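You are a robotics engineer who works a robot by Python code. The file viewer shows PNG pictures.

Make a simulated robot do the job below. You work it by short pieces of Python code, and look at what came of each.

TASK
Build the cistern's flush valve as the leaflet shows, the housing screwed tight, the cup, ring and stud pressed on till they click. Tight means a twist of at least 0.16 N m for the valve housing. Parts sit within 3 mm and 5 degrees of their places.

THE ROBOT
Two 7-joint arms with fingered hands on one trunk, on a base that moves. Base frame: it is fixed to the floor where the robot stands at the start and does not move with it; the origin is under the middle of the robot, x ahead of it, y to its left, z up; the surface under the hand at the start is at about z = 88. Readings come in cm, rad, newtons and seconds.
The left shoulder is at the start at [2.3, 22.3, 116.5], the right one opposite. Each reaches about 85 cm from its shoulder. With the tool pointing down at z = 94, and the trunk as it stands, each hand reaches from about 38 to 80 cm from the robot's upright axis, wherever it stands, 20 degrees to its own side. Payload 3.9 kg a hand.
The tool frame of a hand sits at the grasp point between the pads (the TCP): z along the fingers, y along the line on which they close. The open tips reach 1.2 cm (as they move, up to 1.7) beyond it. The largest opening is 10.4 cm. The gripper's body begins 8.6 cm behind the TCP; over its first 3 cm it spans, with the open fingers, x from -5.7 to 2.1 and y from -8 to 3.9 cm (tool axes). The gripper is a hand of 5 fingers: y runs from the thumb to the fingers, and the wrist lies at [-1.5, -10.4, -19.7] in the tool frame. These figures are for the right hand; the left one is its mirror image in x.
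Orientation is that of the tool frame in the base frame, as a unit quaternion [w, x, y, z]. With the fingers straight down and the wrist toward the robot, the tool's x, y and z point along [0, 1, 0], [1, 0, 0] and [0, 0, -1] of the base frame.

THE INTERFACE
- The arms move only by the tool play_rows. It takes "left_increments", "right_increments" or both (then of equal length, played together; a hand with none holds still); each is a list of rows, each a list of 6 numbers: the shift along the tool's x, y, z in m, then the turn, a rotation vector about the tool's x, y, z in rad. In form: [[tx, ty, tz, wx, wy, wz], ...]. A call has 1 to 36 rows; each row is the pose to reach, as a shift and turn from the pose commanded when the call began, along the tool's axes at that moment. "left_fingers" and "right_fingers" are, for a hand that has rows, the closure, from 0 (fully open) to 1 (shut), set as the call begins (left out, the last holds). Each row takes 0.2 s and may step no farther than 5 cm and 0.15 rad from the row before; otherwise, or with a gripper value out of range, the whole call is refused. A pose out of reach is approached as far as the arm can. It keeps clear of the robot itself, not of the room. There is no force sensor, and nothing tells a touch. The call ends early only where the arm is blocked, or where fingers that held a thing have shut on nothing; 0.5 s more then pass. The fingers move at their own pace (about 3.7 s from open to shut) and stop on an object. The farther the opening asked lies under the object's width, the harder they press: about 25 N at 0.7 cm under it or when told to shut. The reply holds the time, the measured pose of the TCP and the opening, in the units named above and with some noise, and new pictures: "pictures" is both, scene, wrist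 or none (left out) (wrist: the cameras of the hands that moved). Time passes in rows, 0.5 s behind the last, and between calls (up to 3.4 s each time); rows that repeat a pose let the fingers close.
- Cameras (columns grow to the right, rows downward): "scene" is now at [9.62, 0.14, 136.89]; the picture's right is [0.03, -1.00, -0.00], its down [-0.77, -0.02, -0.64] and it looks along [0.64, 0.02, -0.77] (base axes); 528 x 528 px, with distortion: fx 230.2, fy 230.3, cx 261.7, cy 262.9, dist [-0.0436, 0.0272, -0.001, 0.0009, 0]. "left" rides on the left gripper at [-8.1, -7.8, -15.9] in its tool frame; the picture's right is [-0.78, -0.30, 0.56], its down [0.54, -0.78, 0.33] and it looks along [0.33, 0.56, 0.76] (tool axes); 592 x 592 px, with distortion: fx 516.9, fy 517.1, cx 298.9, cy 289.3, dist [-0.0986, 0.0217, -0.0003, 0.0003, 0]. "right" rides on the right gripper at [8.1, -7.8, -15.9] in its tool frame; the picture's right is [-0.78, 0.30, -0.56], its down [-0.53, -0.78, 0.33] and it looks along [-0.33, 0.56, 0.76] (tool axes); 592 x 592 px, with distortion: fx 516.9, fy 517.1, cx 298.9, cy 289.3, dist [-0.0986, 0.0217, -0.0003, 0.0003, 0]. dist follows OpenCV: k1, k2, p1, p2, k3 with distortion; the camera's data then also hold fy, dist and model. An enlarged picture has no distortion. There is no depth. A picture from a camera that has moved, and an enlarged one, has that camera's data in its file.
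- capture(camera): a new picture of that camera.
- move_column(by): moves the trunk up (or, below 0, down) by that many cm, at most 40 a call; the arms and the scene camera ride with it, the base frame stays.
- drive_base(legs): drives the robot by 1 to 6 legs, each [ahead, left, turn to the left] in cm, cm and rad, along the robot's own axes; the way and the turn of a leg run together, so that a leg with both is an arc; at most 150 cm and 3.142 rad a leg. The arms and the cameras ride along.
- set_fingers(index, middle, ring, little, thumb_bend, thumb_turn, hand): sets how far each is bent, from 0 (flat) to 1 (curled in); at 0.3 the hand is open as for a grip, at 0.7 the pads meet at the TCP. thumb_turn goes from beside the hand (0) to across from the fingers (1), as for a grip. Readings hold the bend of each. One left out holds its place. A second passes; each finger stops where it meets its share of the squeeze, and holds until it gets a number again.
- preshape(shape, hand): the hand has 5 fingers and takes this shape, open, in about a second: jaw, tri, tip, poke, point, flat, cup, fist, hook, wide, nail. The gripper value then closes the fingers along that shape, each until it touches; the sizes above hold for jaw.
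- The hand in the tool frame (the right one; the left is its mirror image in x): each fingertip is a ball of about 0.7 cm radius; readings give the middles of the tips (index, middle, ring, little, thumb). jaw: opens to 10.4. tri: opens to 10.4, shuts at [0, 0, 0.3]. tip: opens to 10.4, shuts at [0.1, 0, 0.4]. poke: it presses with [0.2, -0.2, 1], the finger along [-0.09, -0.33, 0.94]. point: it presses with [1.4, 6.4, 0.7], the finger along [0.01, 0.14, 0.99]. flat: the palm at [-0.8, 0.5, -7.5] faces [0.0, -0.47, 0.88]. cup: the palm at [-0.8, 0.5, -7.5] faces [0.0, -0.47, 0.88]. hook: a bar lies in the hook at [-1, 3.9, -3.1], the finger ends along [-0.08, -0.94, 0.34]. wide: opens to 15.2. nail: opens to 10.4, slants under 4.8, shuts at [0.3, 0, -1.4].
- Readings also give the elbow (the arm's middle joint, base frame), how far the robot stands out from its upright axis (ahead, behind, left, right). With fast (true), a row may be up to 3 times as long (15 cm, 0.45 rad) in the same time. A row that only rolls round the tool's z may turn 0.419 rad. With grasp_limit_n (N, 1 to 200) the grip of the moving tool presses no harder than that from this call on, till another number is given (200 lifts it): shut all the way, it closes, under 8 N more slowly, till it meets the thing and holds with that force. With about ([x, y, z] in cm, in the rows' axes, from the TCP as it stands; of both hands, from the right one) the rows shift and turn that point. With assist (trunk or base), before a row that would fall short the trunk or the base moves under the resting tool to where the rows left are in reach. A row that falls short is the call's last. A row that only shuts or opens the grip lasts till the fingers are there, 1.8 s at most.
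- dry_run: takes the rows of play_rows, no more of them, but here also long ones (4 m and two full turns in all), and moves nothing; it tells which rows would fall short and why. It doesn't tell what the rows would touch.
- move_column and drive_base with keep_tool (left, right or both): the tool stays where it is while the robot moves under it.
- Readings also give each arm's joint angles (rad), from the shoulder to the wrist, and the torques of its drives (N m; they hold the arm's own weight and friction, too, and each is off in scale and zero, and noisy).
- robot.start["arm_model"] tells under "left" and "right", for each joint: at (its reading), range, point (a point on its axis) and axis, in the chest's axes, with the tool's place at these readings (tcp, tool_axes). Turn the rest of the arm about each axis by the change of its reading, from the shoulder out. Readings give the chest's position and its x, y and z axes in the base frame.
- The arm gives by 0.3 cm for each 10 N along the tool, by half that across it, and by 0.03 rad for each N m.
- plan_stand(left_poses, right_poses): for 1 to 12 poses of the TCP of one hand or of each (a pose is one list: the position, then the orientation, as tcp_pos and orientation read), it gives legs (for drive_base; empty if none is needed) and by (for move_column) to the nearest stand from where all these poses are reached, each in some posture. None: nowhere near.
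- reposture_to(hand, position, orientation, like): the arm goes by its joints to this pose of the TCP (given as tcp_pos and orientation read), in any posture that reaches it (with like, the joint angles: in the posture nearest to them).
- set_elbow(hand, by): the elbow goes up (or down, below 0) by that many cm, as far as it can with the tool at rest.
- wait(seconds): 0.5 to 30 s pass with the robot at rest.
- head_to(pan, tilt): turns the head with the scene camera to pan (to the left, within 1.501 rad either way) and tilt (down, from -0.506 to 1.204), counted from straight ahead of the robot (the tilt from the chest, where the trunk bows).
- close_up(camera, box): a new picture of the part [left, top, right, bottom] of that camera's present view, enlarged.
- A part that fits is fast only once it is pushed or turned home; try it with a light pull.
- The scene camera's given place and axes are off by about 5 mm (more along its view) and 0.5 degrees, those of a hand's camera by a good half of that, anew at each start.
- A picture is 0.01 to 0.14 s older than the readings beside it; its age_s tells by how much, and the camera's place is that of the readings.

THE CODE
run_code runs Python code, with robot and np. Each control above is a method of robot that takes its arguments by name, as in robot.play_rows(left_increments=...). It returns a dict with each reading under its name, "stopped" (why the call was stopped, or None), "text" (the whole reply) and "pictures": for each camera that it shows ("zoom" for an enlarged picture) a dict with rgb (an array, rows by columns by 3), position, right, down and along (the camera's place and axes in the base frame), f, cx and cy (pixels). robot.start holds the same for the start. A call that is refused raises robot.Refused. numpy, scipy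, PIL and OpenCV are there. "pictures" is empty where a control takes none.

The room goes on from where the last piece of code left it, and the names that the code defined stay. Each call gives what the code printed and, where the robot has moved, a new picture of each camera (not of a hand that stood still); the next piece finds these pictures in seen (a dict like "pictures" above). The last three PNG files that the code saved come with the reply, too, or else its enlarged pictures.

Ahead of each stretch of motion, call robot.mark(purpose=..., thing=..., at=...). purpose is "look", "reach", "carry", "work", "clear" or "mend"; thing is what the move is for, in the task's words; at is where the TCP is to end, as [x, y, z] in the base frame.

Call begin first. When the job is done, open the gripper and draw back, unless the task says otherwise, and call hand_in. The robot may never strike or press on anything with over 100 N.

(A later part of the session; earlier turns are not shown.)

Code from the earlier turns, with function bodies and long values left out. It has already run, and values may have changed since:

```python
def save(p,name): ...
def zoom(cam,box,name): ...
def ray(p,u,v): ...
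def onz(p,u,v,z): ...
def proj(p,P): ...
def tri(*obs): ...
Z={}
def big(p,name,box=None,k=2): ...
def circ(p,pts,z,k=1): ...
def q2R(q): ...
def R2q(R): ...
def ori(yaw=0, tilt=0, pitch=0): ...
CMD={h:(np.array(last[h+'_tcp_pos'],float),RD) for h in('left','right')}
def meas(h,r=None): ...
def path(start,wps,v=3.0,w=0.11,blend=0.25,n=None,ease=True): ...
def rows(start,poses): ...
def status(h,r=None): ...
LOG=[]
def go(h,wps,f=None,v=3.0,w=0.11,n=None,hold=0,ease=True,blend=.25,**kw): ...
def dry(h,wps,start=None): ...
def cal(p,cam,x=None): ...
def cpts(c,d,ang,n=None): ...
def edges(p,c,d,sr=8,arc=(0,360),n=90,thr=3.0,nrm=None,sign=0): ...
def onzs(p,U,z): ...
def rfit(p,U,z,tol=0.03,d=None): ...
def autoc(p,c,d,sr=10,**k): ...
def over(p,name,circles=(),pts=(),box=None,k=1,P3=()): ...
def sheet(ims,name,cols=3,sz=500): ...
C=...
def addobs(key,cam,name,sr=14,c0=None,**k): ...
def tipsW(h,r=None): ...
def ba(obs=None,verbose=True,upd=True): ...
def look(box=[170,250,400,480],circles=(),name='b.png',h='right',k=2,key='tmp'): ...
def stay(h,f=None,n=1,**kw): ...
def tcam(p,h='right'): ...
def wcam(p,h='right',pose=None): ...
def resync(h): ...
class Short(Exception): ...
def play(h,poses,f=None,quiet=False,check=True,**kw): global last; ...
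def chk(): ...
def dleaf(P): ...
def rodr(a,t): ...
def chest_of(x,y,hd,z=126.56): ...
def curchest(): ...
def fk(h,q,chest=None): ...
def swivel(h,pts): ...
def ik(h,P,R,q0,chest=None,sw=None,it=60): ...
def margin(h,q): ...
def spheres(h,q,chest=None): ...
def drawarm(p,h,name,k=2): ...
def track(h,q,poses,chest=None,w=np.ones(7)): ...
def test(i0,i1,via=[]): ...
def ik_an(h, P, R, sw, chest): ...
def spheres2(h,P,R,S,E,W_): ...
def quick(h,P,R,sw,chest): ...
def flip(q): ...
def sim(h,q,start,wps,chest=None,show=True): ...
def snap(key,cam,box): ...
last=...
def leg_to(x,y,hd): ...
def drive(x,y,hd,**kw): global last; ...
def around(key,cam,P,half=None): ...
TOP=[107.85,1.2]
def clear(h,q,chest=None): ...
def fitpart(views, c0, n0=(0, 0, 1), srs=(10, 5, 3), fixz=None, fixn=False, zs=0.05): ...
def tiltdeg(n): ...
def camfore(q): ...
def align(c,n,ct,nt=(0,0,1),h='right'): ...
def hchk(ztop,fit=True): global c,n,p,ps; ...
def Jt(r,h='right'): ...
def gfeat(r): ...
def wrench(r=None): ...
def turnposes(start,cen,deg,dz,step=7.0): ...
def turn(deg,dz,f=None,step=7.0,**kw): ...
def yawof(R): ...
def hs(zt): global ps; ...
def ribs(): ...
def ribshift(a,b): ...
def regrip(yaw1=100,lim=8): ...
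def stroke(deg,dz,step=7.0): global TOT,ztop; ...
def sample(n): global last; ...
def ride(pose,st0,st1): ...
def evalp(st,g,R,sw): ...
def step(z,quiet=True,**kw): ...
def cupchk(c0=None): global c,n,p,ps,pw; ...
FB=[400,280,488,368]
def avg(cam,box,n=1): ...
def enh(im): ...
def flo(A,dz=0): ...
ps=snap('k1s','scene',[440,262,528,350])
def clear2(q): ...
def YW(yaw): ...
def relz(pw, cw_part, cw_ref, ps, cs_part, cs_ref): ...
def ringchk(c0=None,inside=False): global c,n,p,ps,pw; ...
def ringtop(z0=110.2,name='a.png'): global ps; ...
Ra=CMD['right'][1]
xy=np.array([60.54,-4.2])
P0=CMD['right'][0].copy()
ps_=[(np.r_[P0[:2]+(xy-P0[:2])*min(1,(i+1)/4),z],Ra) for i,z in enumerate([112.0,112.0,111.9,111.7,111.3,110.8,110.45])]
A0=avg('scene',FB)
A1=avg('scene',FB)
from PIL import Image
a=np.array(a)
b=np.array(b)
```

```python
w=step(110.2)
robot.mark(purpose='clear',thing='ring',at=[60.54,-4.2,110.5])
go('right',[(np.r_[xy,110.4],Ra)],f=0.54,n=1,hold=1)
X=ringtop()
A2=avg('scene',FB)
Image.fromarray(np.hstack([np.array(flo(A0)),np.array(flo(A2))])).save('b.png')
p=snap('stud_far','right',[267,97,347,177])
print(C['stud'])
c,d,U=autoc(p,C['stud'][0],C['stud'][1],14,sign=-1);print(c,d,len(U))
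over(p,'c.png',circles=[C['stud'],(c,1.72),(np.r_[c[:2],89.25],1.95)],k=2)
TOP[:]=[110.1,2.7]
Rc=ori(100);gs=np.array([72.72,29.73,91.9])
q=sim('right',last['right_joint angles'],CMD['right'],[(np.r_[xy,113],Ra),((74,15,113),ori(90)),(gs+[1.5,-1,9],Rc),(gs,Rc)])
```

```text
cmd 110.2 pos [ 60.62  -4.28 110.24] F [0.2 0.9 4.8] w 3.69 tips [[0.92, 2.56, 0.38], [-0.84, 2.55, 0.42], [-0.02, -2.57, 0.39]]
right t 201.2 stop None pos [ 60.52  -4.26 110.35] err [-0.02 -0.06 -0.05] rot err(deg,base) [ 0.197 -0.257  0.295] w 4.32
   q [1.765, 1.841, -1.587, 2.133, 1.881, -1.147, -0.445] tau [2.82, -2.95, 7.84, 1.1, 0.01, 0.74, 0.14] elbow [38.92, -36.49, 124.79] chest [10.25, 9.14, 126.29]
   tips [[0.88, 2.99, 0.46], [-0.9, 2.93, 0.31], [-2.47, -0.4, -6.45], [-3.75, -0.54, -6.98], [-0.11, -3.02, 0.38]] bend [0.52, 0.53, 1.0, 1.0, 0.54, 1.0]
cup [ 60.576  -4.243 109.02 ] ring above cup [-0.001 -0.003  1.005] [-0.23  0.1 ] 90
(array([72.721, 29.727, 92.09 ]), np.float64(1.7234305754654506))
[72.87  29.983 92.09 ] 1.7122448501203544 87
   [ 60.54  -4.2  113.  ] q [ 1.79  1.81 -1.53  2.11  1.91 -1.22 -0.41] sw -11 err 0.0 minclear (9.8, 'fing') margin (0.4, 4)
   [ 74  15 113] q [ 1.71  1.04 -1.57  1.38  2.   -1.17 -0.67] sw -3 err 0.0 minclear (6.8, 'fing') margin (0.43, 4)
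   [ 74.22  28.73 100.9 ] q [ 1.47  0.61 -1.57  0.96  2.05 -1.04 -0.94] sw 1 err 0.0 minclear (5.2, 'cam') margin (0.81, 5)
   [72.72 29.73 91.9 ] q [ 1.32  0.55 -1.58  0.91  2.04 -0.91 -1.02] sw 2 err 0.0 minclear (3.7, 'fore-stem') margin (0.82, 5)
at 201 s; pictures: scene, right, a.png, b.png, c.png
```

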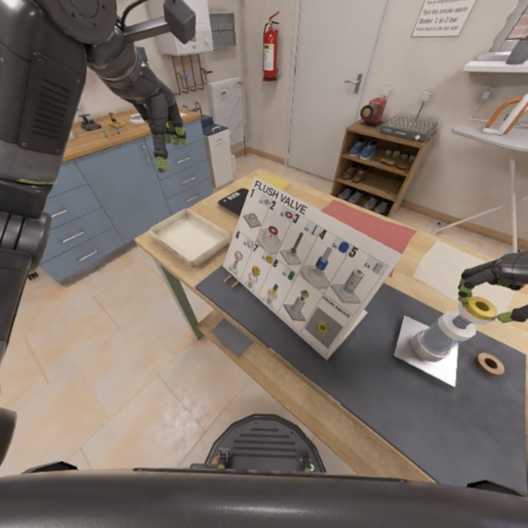

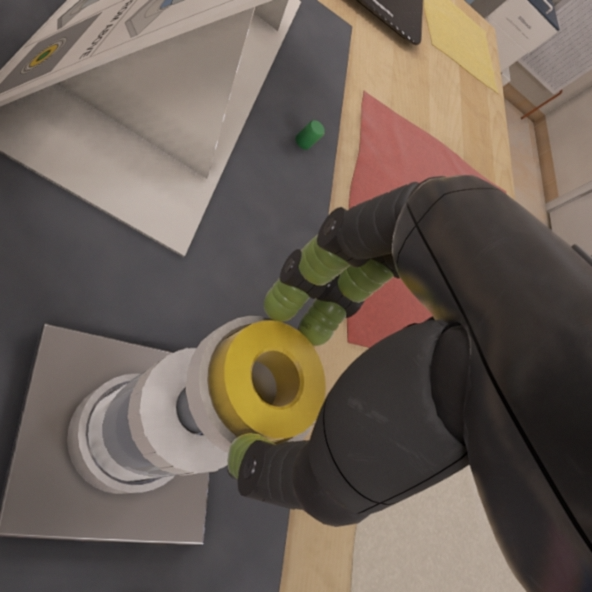

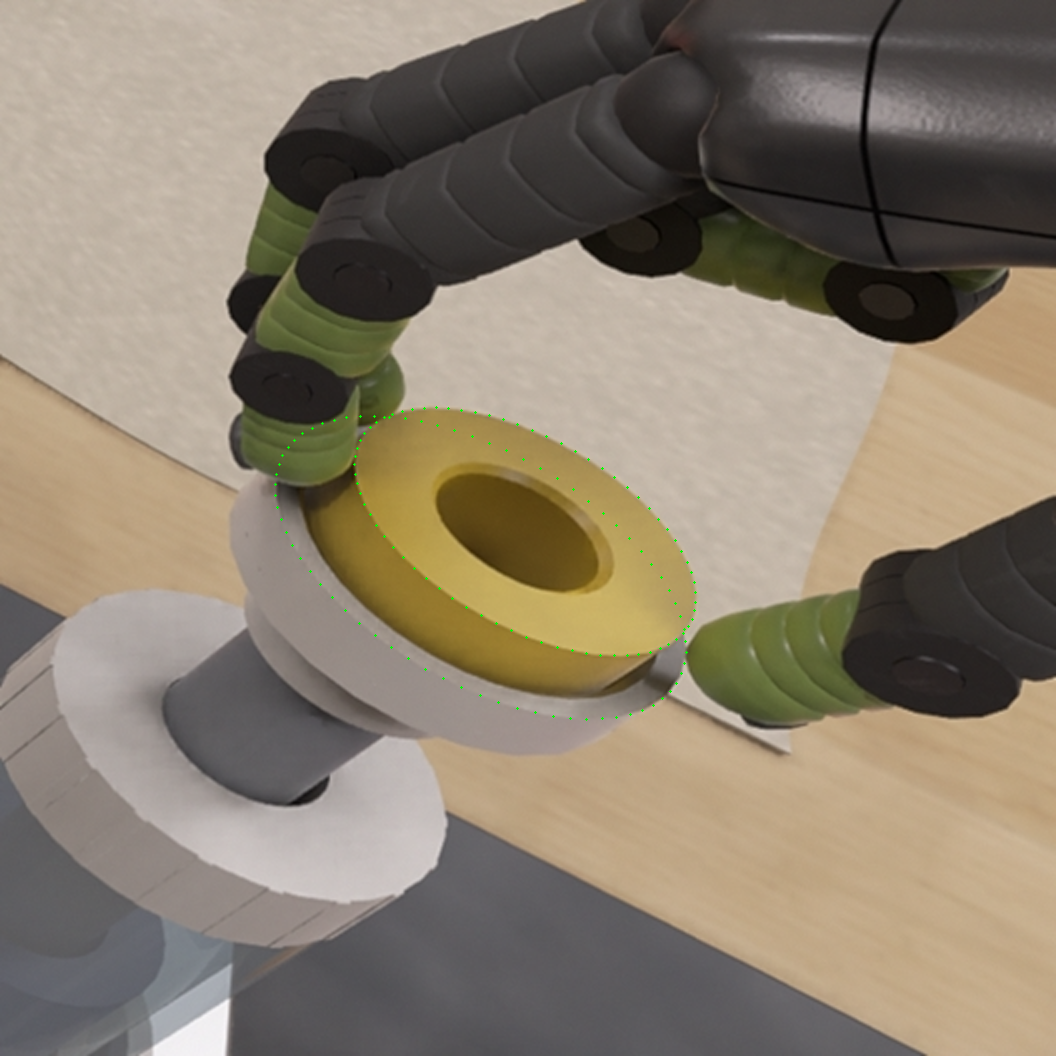

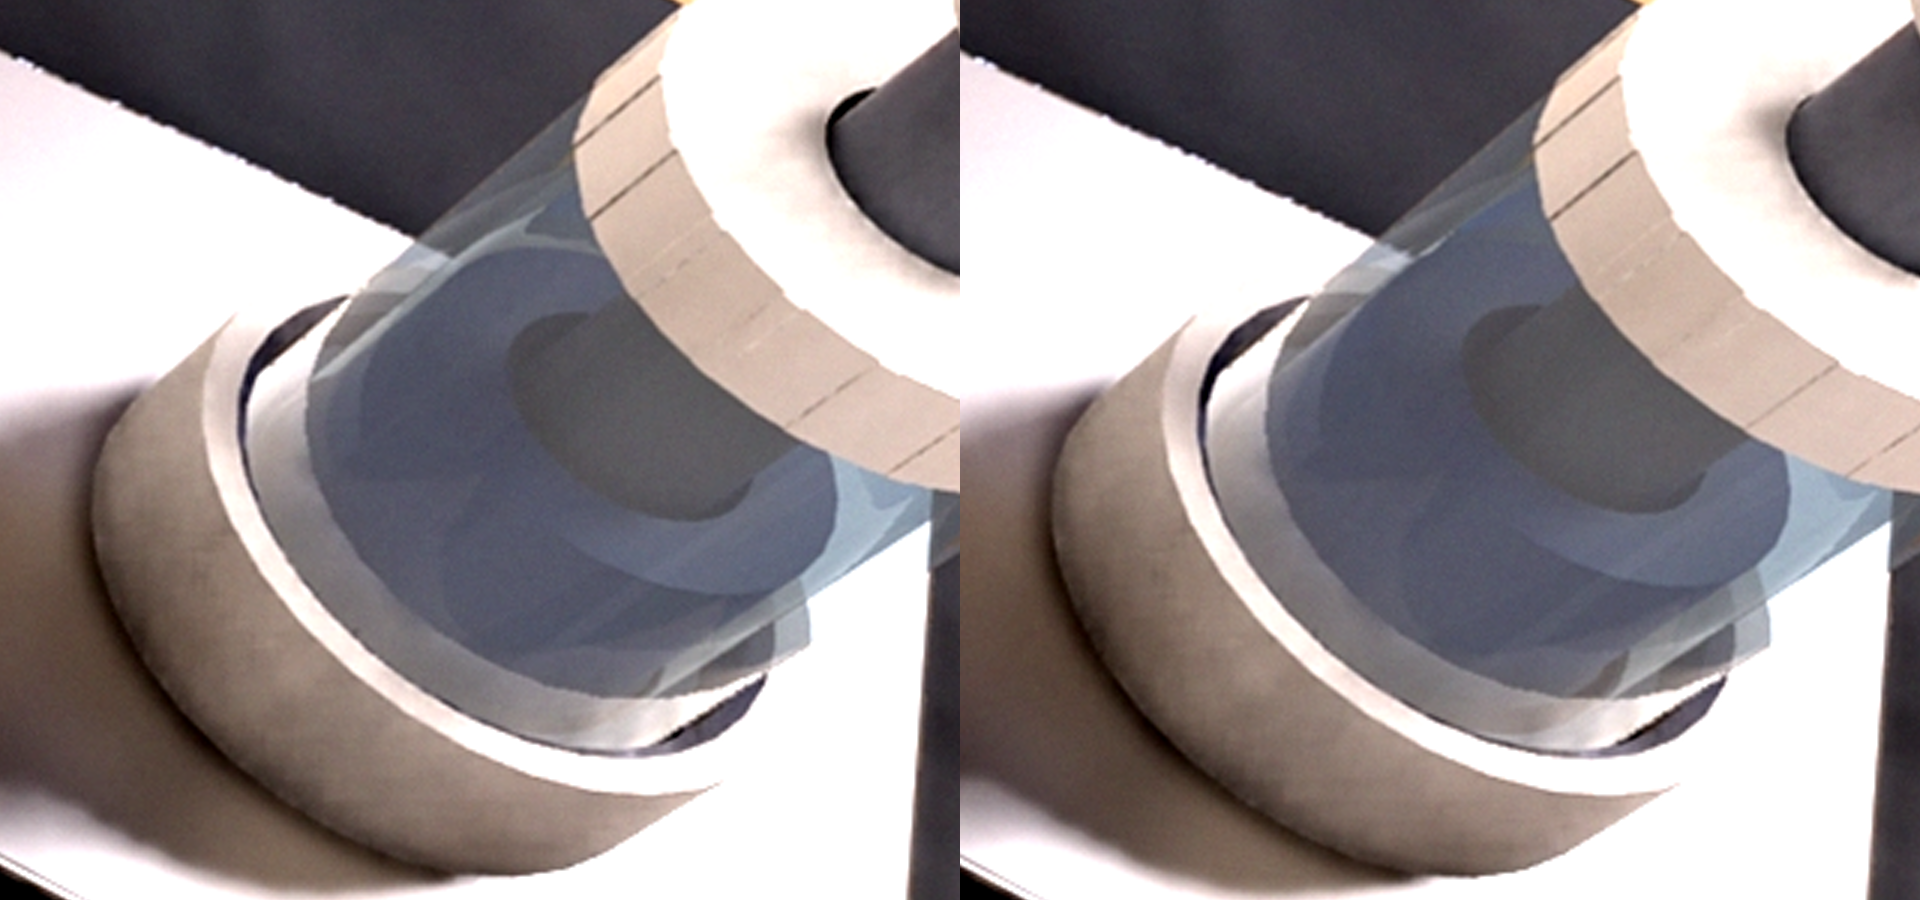

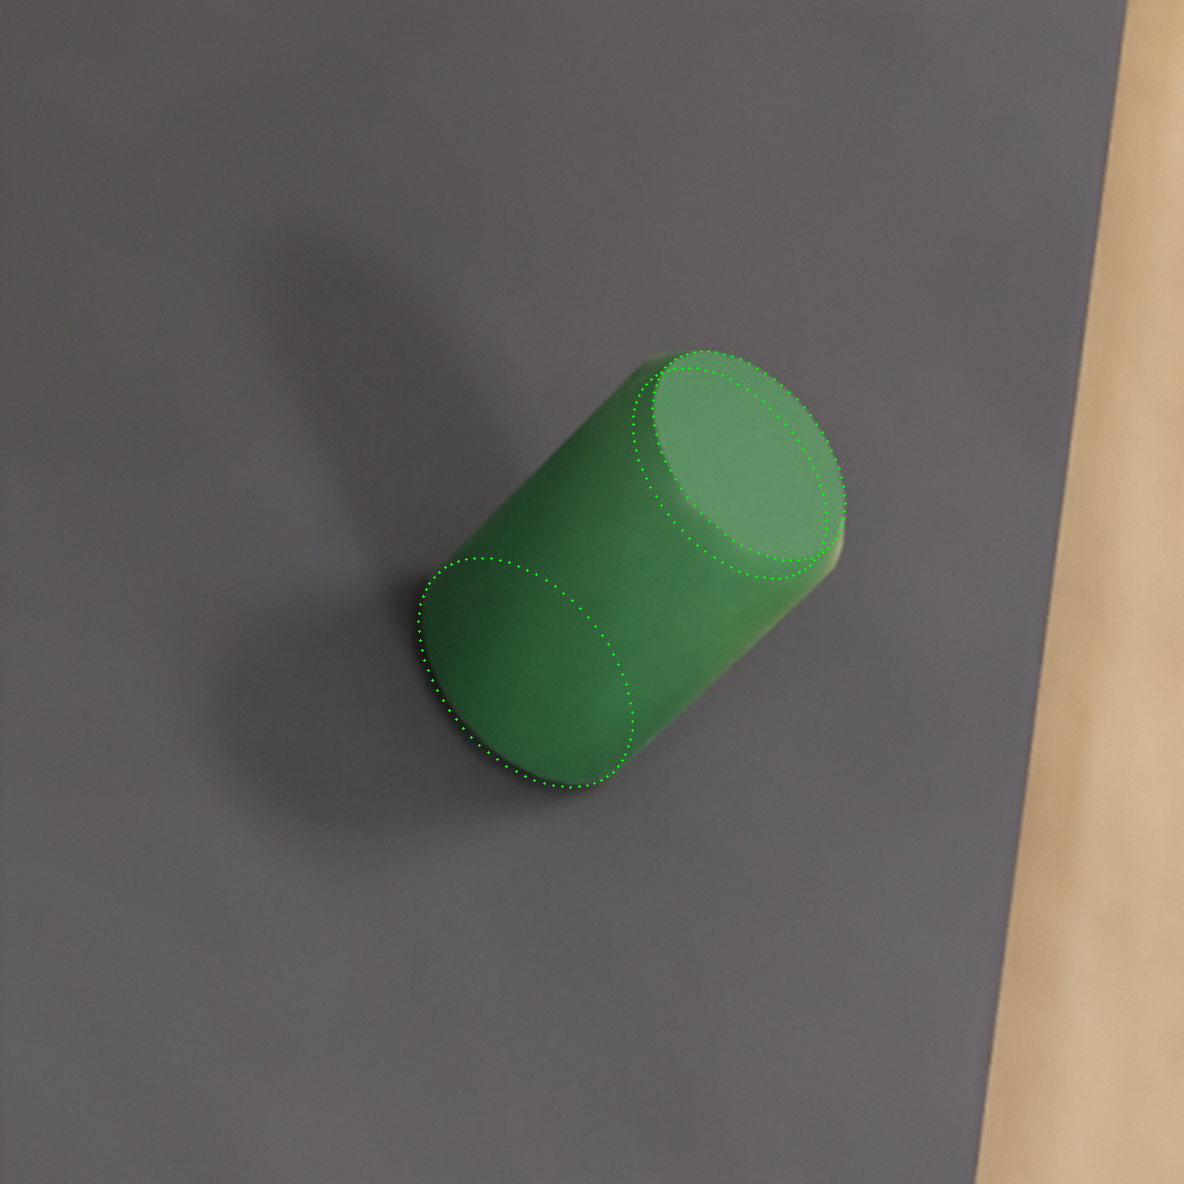

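```python
for yaw in (90,95,100,105,110):
  for tilt in (0,):
    print(yaw,tilt);Rt=ori(yaw)
    q=sim('right',last['right_joint angles'],CMD['right'],[(np.r_[xy,113],Ra),((74,15,113),ori(90)),(gs+[1.5,-1,9],Rt),(gs,Rt)])
# cup height from two views
pw=wcam(Z[snap('k1','right',[150,280,380,510]) and 'k1'],pose=meas('right'))
cw,nw=fitpart([(pw,[(0,4.39,{}),(-.1,2.07,{})]),(ps,[(0,4.39,{}),(-.1,2.07,{})])],X,srs=(14,6,3));print(cw,tiltdeg(nw))
```

```text
90 0
   [ 60.54  -4.2  113.  ] q [ 1.79  1.81 -1.53  2.11  1.91 -1.22 -0.41] sw -11 err 0.0 minclear (9.8, 'fing') margin (0.4, 4)
   [ 74  15 113] q [ 1.71  1.04 -1.57  1.38  2.   -1.17 -0.67] sw -3 err 0.0 minclear (6.8, 'fing') margin (0.43, 4)
   [ 74.22  28.73 100.9 ] q [ 1.49  0.66 -1.62  1.09  1.95 -0.92 -0.68] sw 3 err 0.0 minclear (3.5, 'cam') margin (0.86, 6)
   [72.72 29.73 91.9 ] q [ 1.34  0.6  -1.64  1.04  1.94 -0.77 -0.74] sw 5 err 0.0 minclear (2.5, 'cam') margin (0.91, 5)
95 0
   [ 60.54  -4.2  113.  ] q [ 1.79  1.81 -1.53  2.11  1.91 -1.22 -0.41] sw -11 err 0.0 minclear (9.8, 'fing') margin (0.4, 4)
   [ 74  15 113] q [ 1.71  1.04 -1.57  1.38  2.   -1.17 -0.67] sw -3 err 0.0 minclear (6.8, 'fing') margin (0.43, 4)
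   [ 74.22  28.73 100.9 ] q [ 1.48  0.64 -1.6   1.03  2.   -0.98 -0.81] sw 2 err 0.0 minclear (4.4, 'cam') margin (0.86, 5)
   [72.72 29.73 91.9 ] q [ 1.33  0.58 -1.61  0.98  2.   -0.84 -0.89] sw 3 err 0.0 minclear (3.4, 'cam') margin (0.86, 5)
100 0
   [ 60.54  -4.2  113.  ] q [ 1.79  1.81 -1.53  2.11  1.91 -1.22 -0.41] sw -11 err 0.0 minclear (9.8, 'fing') margin (0.4, 4)
   [ 74  15 113] q [ 1.71  1.04 -1.57  1.38  2.   -1.17 -0.67] sw -3 err 0.0 minclear (6.8, 'fing') margin (0.43, 4)
   [ 74.22  28.73 100.9 ] q [ 1.47  0.61 -1.57  0.96  2.05 -1.04 -0.94] sw 1 err 0.0 minclear (5.2, 'cam') margin (0.81, 5)
   [72.72 29.73 91.9 ] q [ 1.32  0.55 -1.58  0.91  2.04 -0.91 -1.02] sw 2 err 0.0 minclear (3.7, 'fore-stem') margin (0.82, 5)
105 0
   [ 60.54  -4.2  113.  ] q [ 1.79  1.81 -1.53  2.11  1.91 -1.22 -0.41] sw -11 err 0.0 minclear (9.8, 'fing') margin (0.4, 4)
   [ 74  15 113] q [ 1.71  1.04 -1.57  1.38  2.   -1.17 -0.67] sw -3 err 0.0 minclear (6.8, 'fing') margin (0.43, 4)
   [ 74.22  28.73 100.9 ] q [ 1.47  0.57 -1.56  0.89  2.08 -1.12 -1.06] sw 0 err 0.0 minclear (6.2, 'cam') margin (0.78, 5)
   [72.72 29.73 91.9 ] q [ 1.31  0.52 -1.56  0.83  2.08 -0.99 -1.15] sw 1 err 0.0 minclear (3.8, 'upper-stem') margin (0.78, 5)
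110 0
   [ 60.54  -4.2  113.  ] q [ 1.79  1.81 -1.53  2.11  1.91 -1.22 -0.41] sw -11 err 0.0 minclear (9.8, 'fing') margin (0.4, 4)
   [ 74  15 113] q [ 1.71  1.04 -1.57  1.38  2.   -1.17 -0.67] sw -3 err 0.0 minclear (6.8, 'fing') margin (0.43, 4)
   [ 74.22  28.73 100.9 ] q [ 1.46  0.54 -1.54  0.81  2.11 -1.19 -1.18] sw -1 err 0.0 minclear (7.1, 'cam') margin (0.75, 5)
   [72.72 29.73 91.9 ] q [ 1.31  0.47 -1.54  0.74  2.11 -1.07 -1.27] sw 0 err 0.0 minclear (3.8, 'upper-stem') margin (0.71, 4)
[ 60.422  -4.151 110.17 ] [0.326 0.064]
at 201 s; pictures: 408_zoom.png
```

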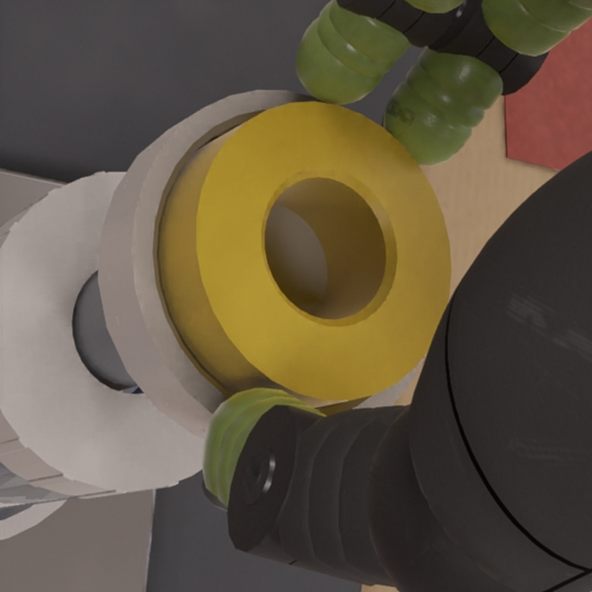

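```python
gs=np.array([72.8,29.85,92.1])
robot.mark(purpose='reach',thing='stud',at=gs.tolist())
go('right',[(np.r_[xy,113.2],Ra),((73.5,15,112.5),ori(90)),(gs+[1.5,-1,9],Rc),(gs+[0.2,-0.1,3.5],Rc)],v=2.6,blend=.35)
print(clear('right',np.array(last['right_joint angles'])),clear2(np.array(last['right_joint angles'])))
q=sim('right',last['right_joint angles'],CMD['right'],[(gs,Rc)])
snap('k1','right',[150,280,380,510]);pw=wcam(Z['k1'],pose=CMD['right'])
c,d,U=autoc(pw,np.r_[gs[:2],92.09],1.72,25,sign=-1);print(c,d,len(U))
over(pw,'b.png',circles=[(c,1.72),(np.r_[c[:2],89.25],1.95)],k=2)
```

```text
right t 207.1 stop None pos [73.09 29.84 95.73] err [0.09 0.09 0.13] rot err(deg,base) [ 0.134 -0.218  0.212] w 4.82
   q [1.382, 0.593, -1.578, 0.984, 2.021, -0.948, -0.956] tau [19.08, -0.03, 7.46, 1.5, 0.34, 0.31, 0.05] elbow [58.62, -4.56, 121.03] chest [10.32, 9.46, 126.53]
   tips [[0.93, 3.08, 0.4], [-0.86, 3.16, 0.41], [-2.52, -0.77, -5.61], [-3.63, -0.79, -6.23], [-0.02, -3.22, 0.32]] bend [0.51, 0.51, 0.95, 0.96, 0.52, 1.0]
(3.9, 'cam') (3.9, 'cam')
   [72.8  29.85 92.1 ] q [ 1.31  0.56 -1.57  0.91  2.04 -0.91 -1.02] sw 2 err 0.0 minclear (3.9, 'fore-stem') margin (0.83, 5)
[72.599 29.743 92.09 ] 1.7052522920270627 84
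at 207 s; pictures: scene, right, b.png
```

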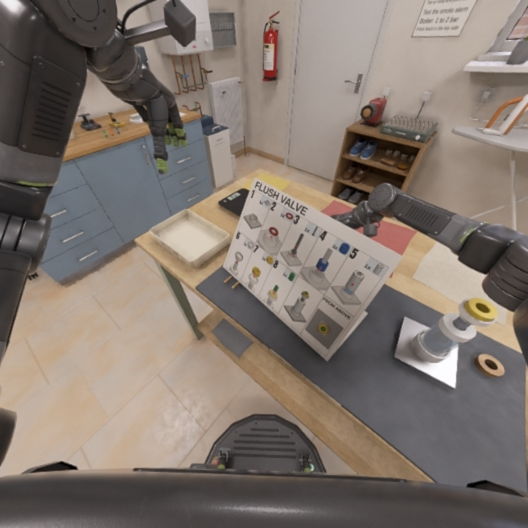

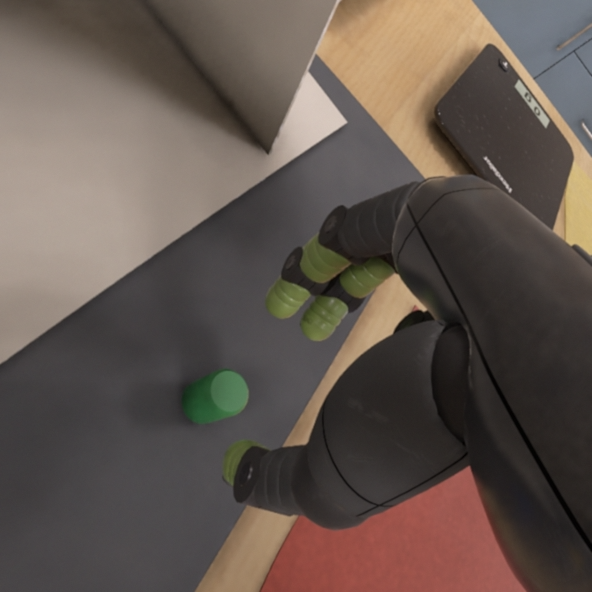

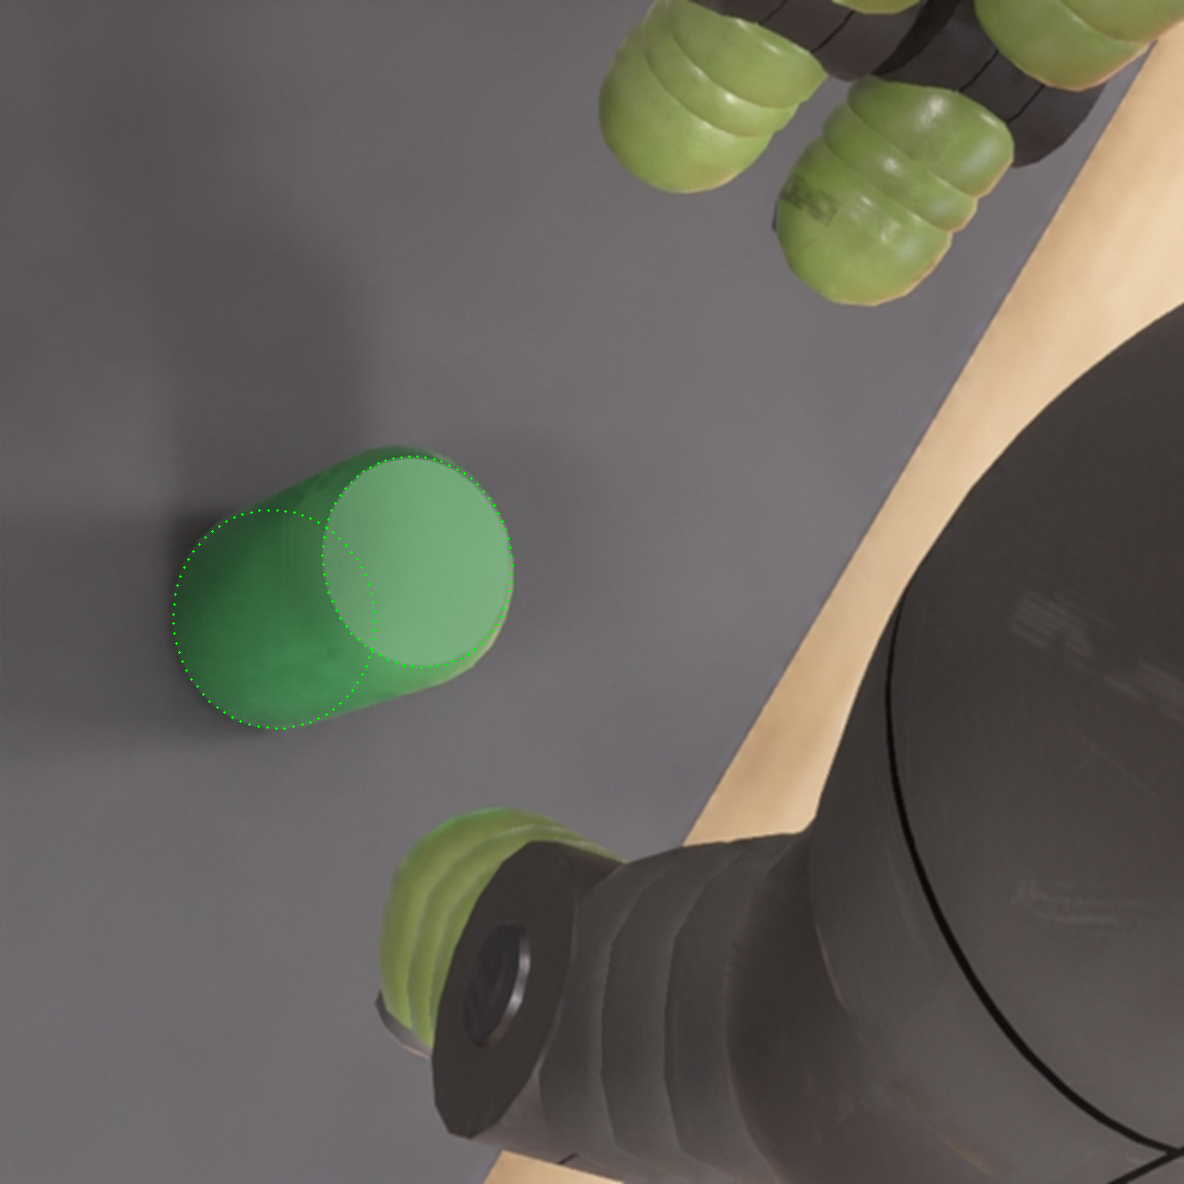

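```python
c,d,U=autoc(pw,np.r_[gs[:2],91.95],1.72,25,sign=-1);print(c,d,len(U));cs=c.copy()
p=snap('el','scene',[400,210,528,338])
E=np.array(last['right_elbow']);v_=E-p['position'];v_/=np.linalg.norm(v_)
sp=spheres('right',np.array(last['right_joint angles']))
cir=[(s[0],2*s[1],(s[0]-p['position'])/np.linalg.norm(s[0]-p['position'])) for s in sp if s[2] in('fore','upper') and np.linalg.norm(s[0]-E)<14]
over(p,'a.png',circles=cir,P3=[E,E-[0,0,5],E-[0,0,7],E-[0,0,9]],k=2)
print([(np.round(s[0],1).tolist(),s[1],s[2]) for s in sp if np.linalg.norm(s[0]-E)<8])
```

```text
[72.641 29.807 91.95 ] 1.7179963239296732 84
[([53.1, -4.7, 122.1], np.float64(5.083333333333333), 'upper'), ([58.5, -4.3, 121.2], np.float64(5.0), 'upper'), ([58.5, -4.3, 121.2], np.float64(4.4), 'fore'), ([60.1, -2.2, 120.7], np.float64(4.318181818181818), 'fore'), ([61.7, 0.0, 120.2], np.float64(4.236363636363636), 'fore')]
at 207 s; pictures: a.png
```

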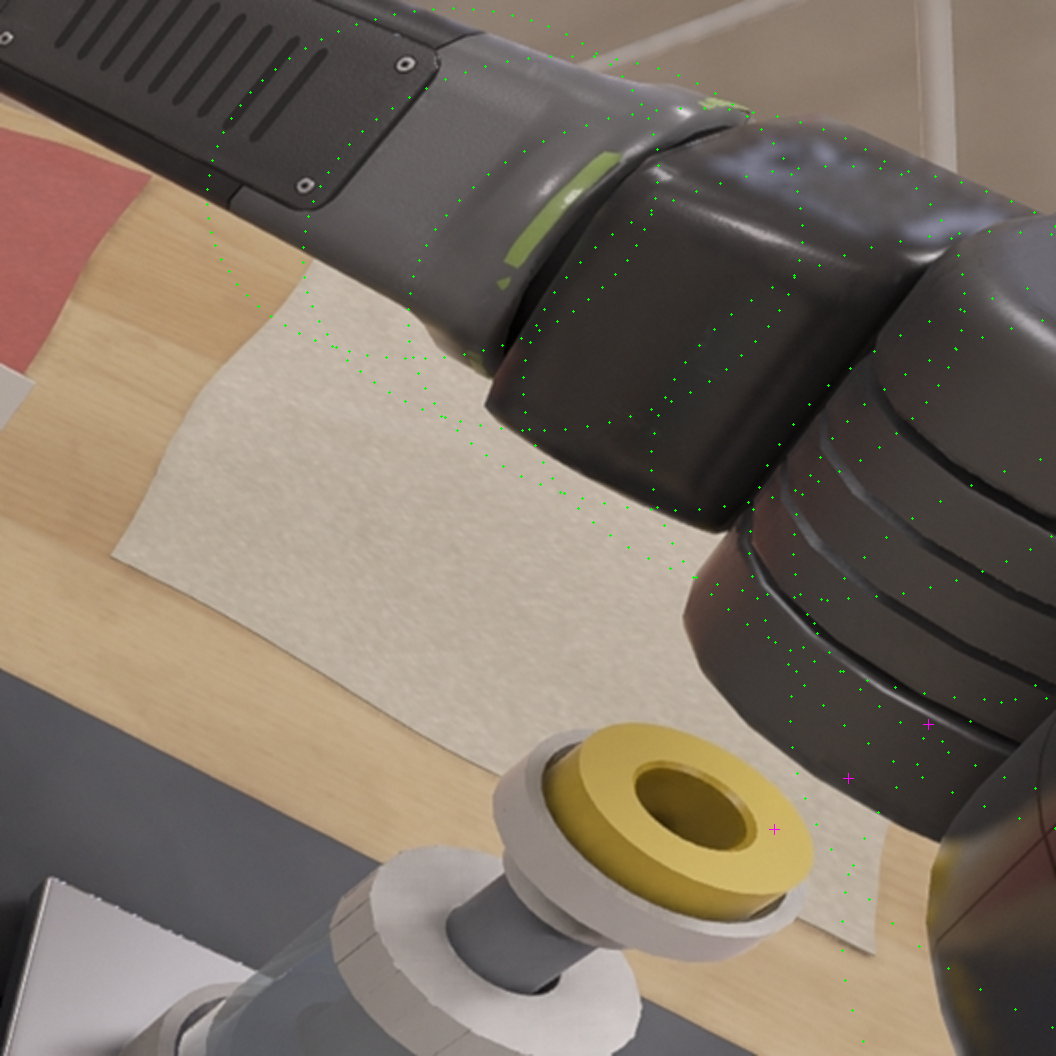

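```python
gs=np.r_[cs[:2],91.85]-Rc.apply([0,0.06,0])
go('right',[(gs,Rc)],f=0.74,v=1.0,n=5)
print(wrench()[:3])
snap('k1','right',[190,290,350,450]);pw=wcam(Z['k1'],pose=CMD['right'])
c,d,U=autoc(pw,cs,1.72,25,sign=-1);print(c,d,len(U),'in tool',Rc.inv().apply(c-gs))
over(pw,'b.png',circles=[(c,1.72),(c-[0,0,2.85],1.95)],k=2)
```

```text
right t 208.5 stop None pos [72.69 29.71 91.89] err [ 0.039 -0.038  0.04 ] rot err(deg,base) [ 0.134 -0.218  0.327] w 2.7
   q [1.33, 0.569, -1.606, 0.944, 2.054, -0.892, -1.014] tau [18.61, 0.5, 6.99, 2.15, 0.19, 0.49, 0.17] elbow [58.06, -3.89, 119.4] chest [10.38, 9.47, 126.41]
   tips [[0.84, 2.02, 0.39], [-0.92, 2.05, 0.39], [-2.53, -0.73, -5.46], [-3.63, -0.79, -6.23], [-0.05, -2.13, 0.28]] bend [0.6, 0.6, 0.95, 0.96, 0.59, 1.0]
[ 1.103  0.689 -0.146]
[72.713 29.806 91.95 ] 1.8152038891727924 44 in tool [-0.071  0.046 -0.1  ]
at 209 s; pictures: scene, right, b.png
```

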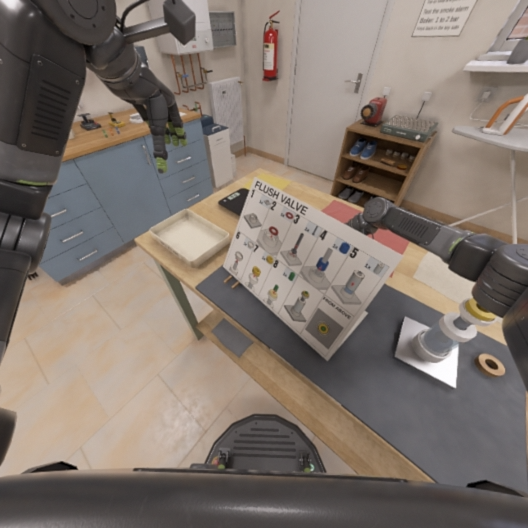

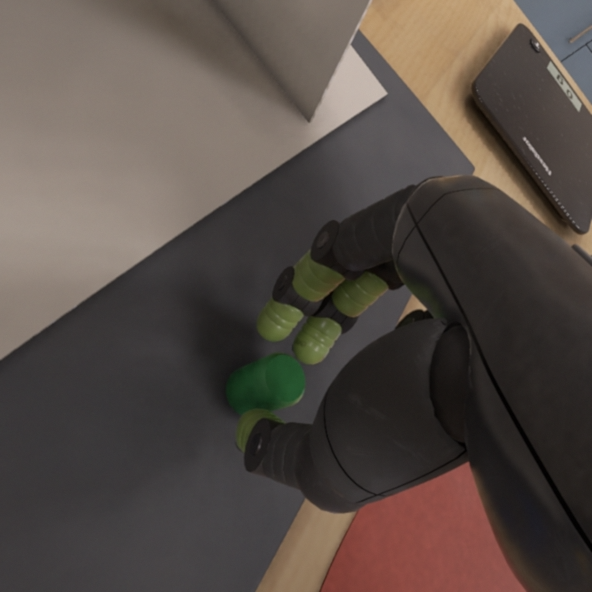

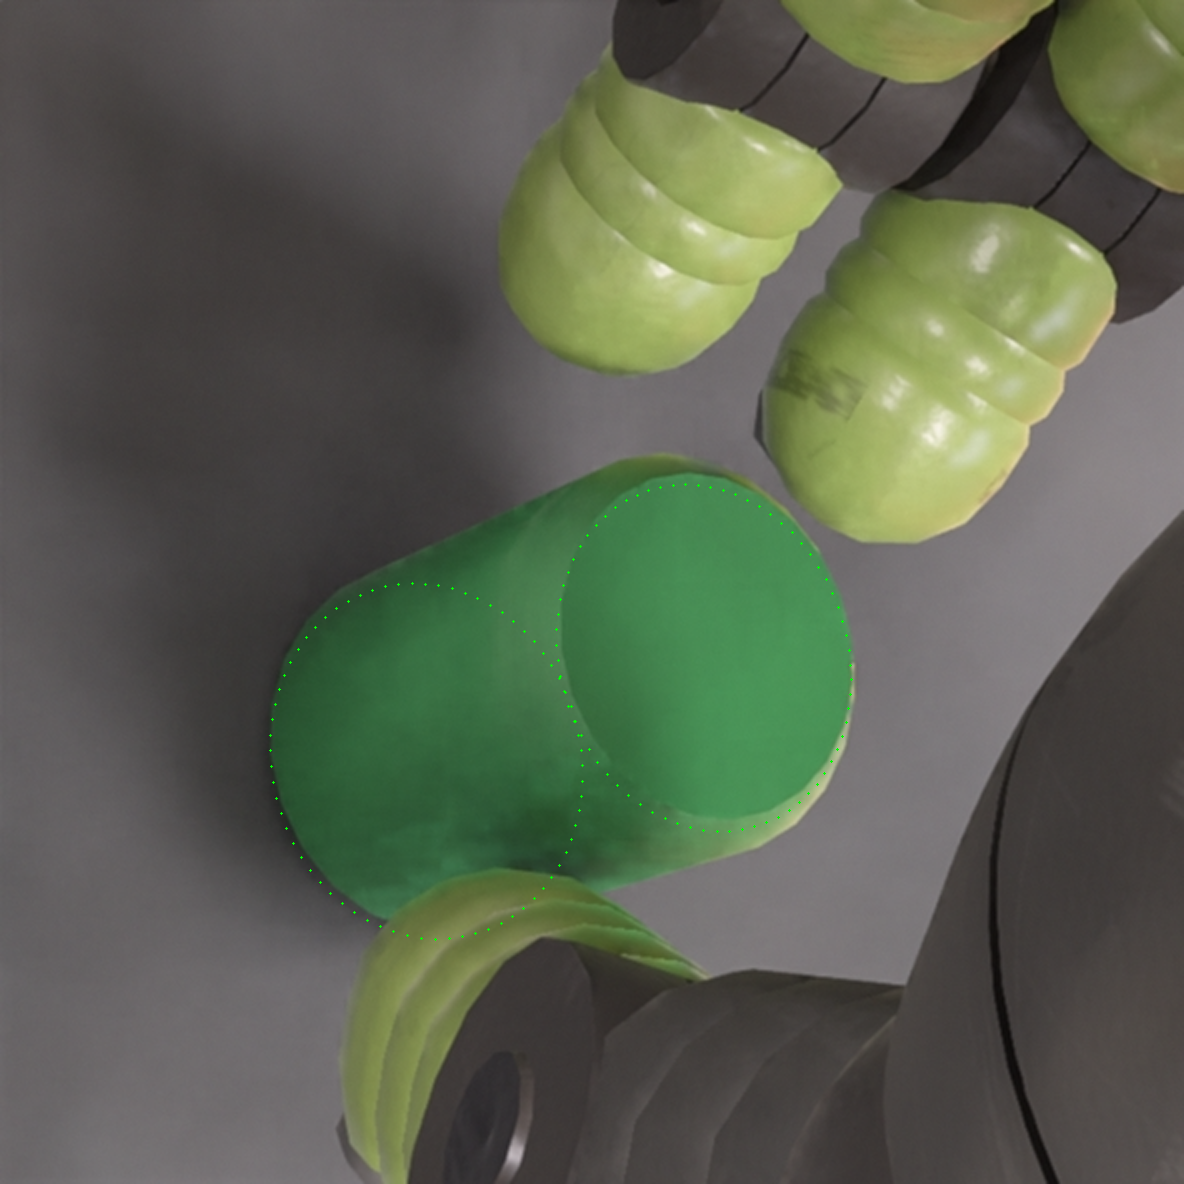

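```python
stay('right',f=1.0,n=3,grasp_limit_n=9)
snap('k1','right',[190,290,350,450]);pw=wcam(Z['k1'],pose=CMD['right'])
SW=[(0,1.72,{}),(-2.75,1.95,{'arc':(150,240),'k':.7})]
c,d,U=autoc(pw,cs,1.72,12);print(c,d,len(U),'in tool',Rc.inv().apply(c-gs))
over(pw,'b.png',circles=[(c,1.72),(c-[0,0,2.75],1.95)],k=2)
```

```text
right t 210.3 stop None pos [72.68 29.69 91.89] err [ 0.029 -0.058  0.04 ] rot err(deg,base) [ 0.134 -0.218  0.327] w 1.36
   q [1.33, 0.569, -1.606, 0.944, 2.053, -0.892, -1.014] tau [19.09, -0.02, 6.94, 1.61, 0.27, 0.41, 0.1] elbow [58.06, -3.89, 119.4] chest [10.38, 9.46, 126.41]
   tips [[0.81, 1.27, 0.46], [-0.87, 1.23, 0.33], [-2.35, -0.68, -6.29], [-3.59, -0.66, -6.77], [-0.03, -1.54, 0.24]] bend [0.66, 0.65, 1.0, 1.0, 0.64, 1.0]
[72.726 30.    91.95 ] 1.7084661902551572 78 in tool [-0.117  0.235 -0.1  ]
at 210 s; pictures: scene, right, b.png
```

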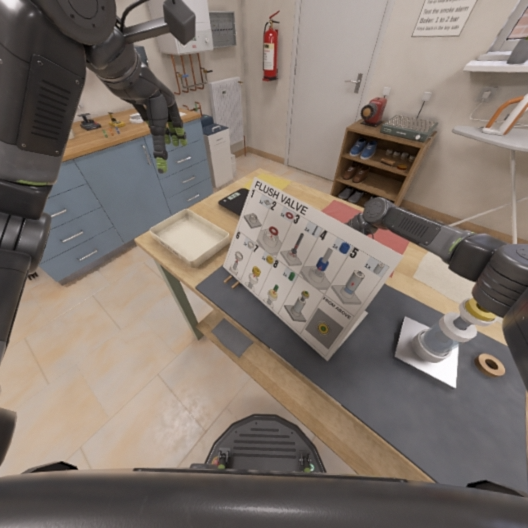

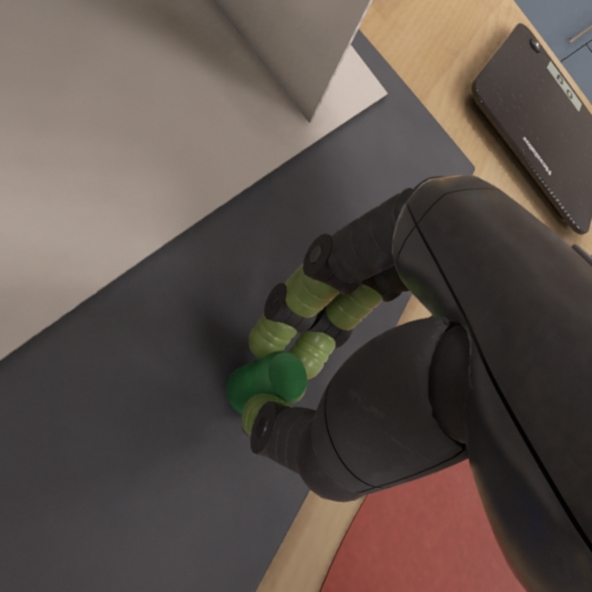

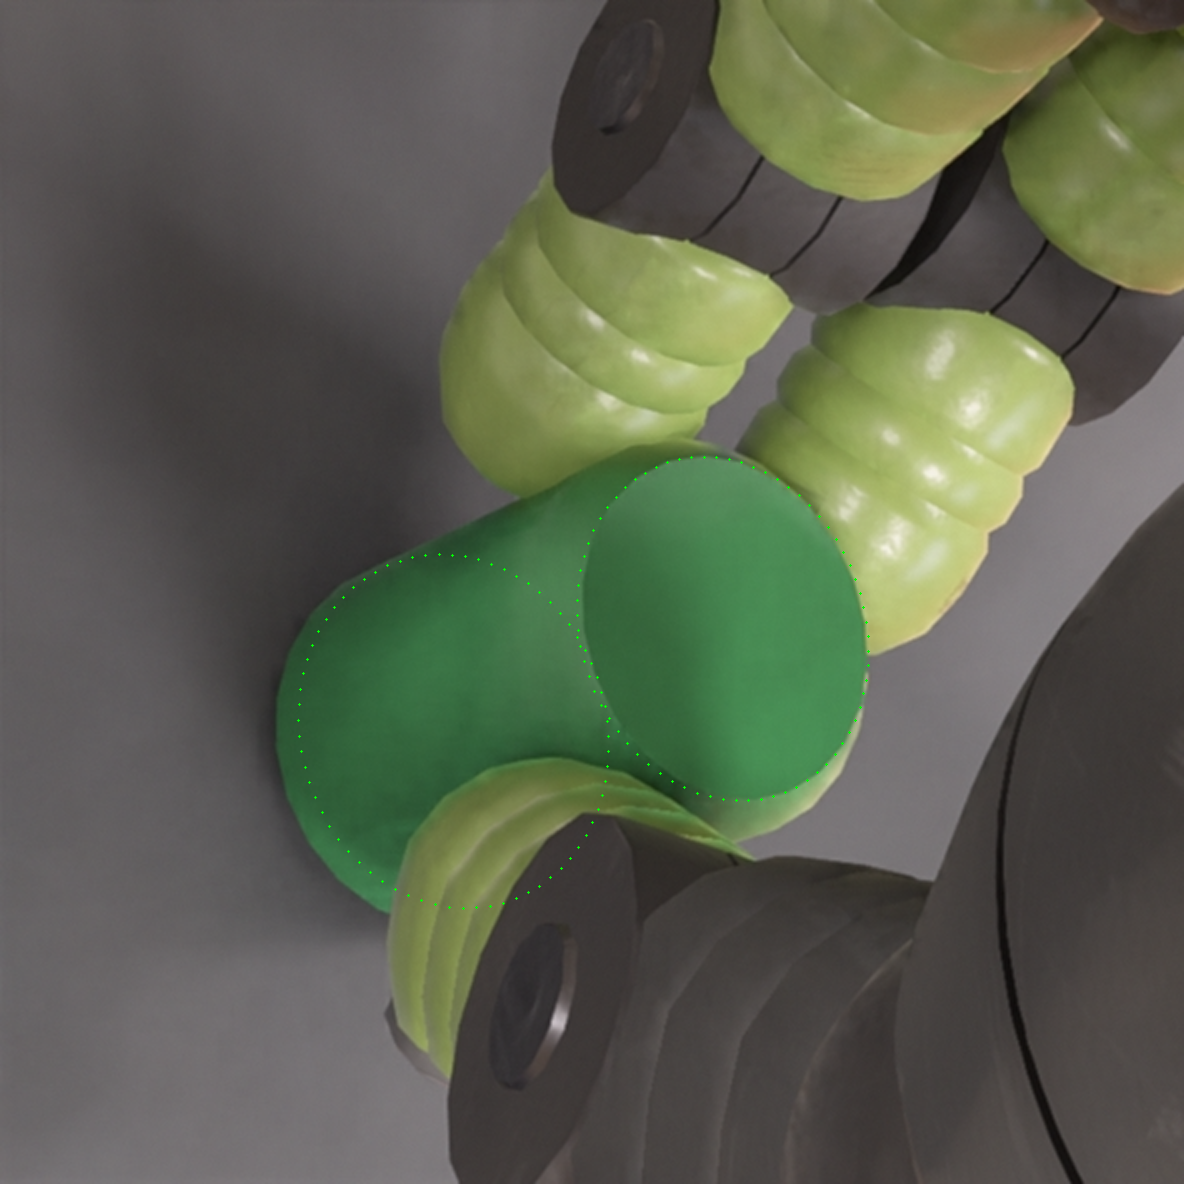

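```python
robot.mark(purpose='carry',thing='stud',at=[60.5,-4.3,111.2])
go('right',[(gs+[0.3,-0.2,3.0],Rc)],v=1.0)
snap('k1','right',[190,290,350,450]);pw=wcam(Z['k1'],pose=CMD['right']);P=CMD['right'][0]
c,d,U=autoc(pw,P+Rc.apply([-0.117,0.235,-0.1]),1.72,12);print(c,d,len(U),'in tool',Rc.inv().apply(c-P))
over(pw,'b.png',circles=[(c,1.72),(c-[0,0,2.75],1.95)],k=2)
```

```text
right t 211.5 stop None pos [72.97 29.63 94.91] err [0.019 0.082 0.06 ] rot err(deg,base) [ 0.134 -0.218  0.212] w 1.33
   q [1.377, 0.595, -1.593, 0.984, 2.035, -0.932, -0.967] tau [18.24, -0.56, 7.25, 1.64, 0.28, 0.34, 0.07] elbow [58.63, -4.61, 121.06] chest [10.38, 9.46, 126.41]
   tips [[0.81, 1.27, 0.46], [-0.87, 1.23, 0.33], [-2.48, -0.34, -6.58], [-3.64, -0.56, -7.1], [-0.02, -1.54, 0.29]] bend [0.66, 0.66, 1.0, 1.0, 0.64, 1.0]
[73.029 29.776 94.95 ] 1.707633696616134 88 in tool [-0.116  0.211 -0.1  ]
at 211 s; pictures: scene, right, b.png
```

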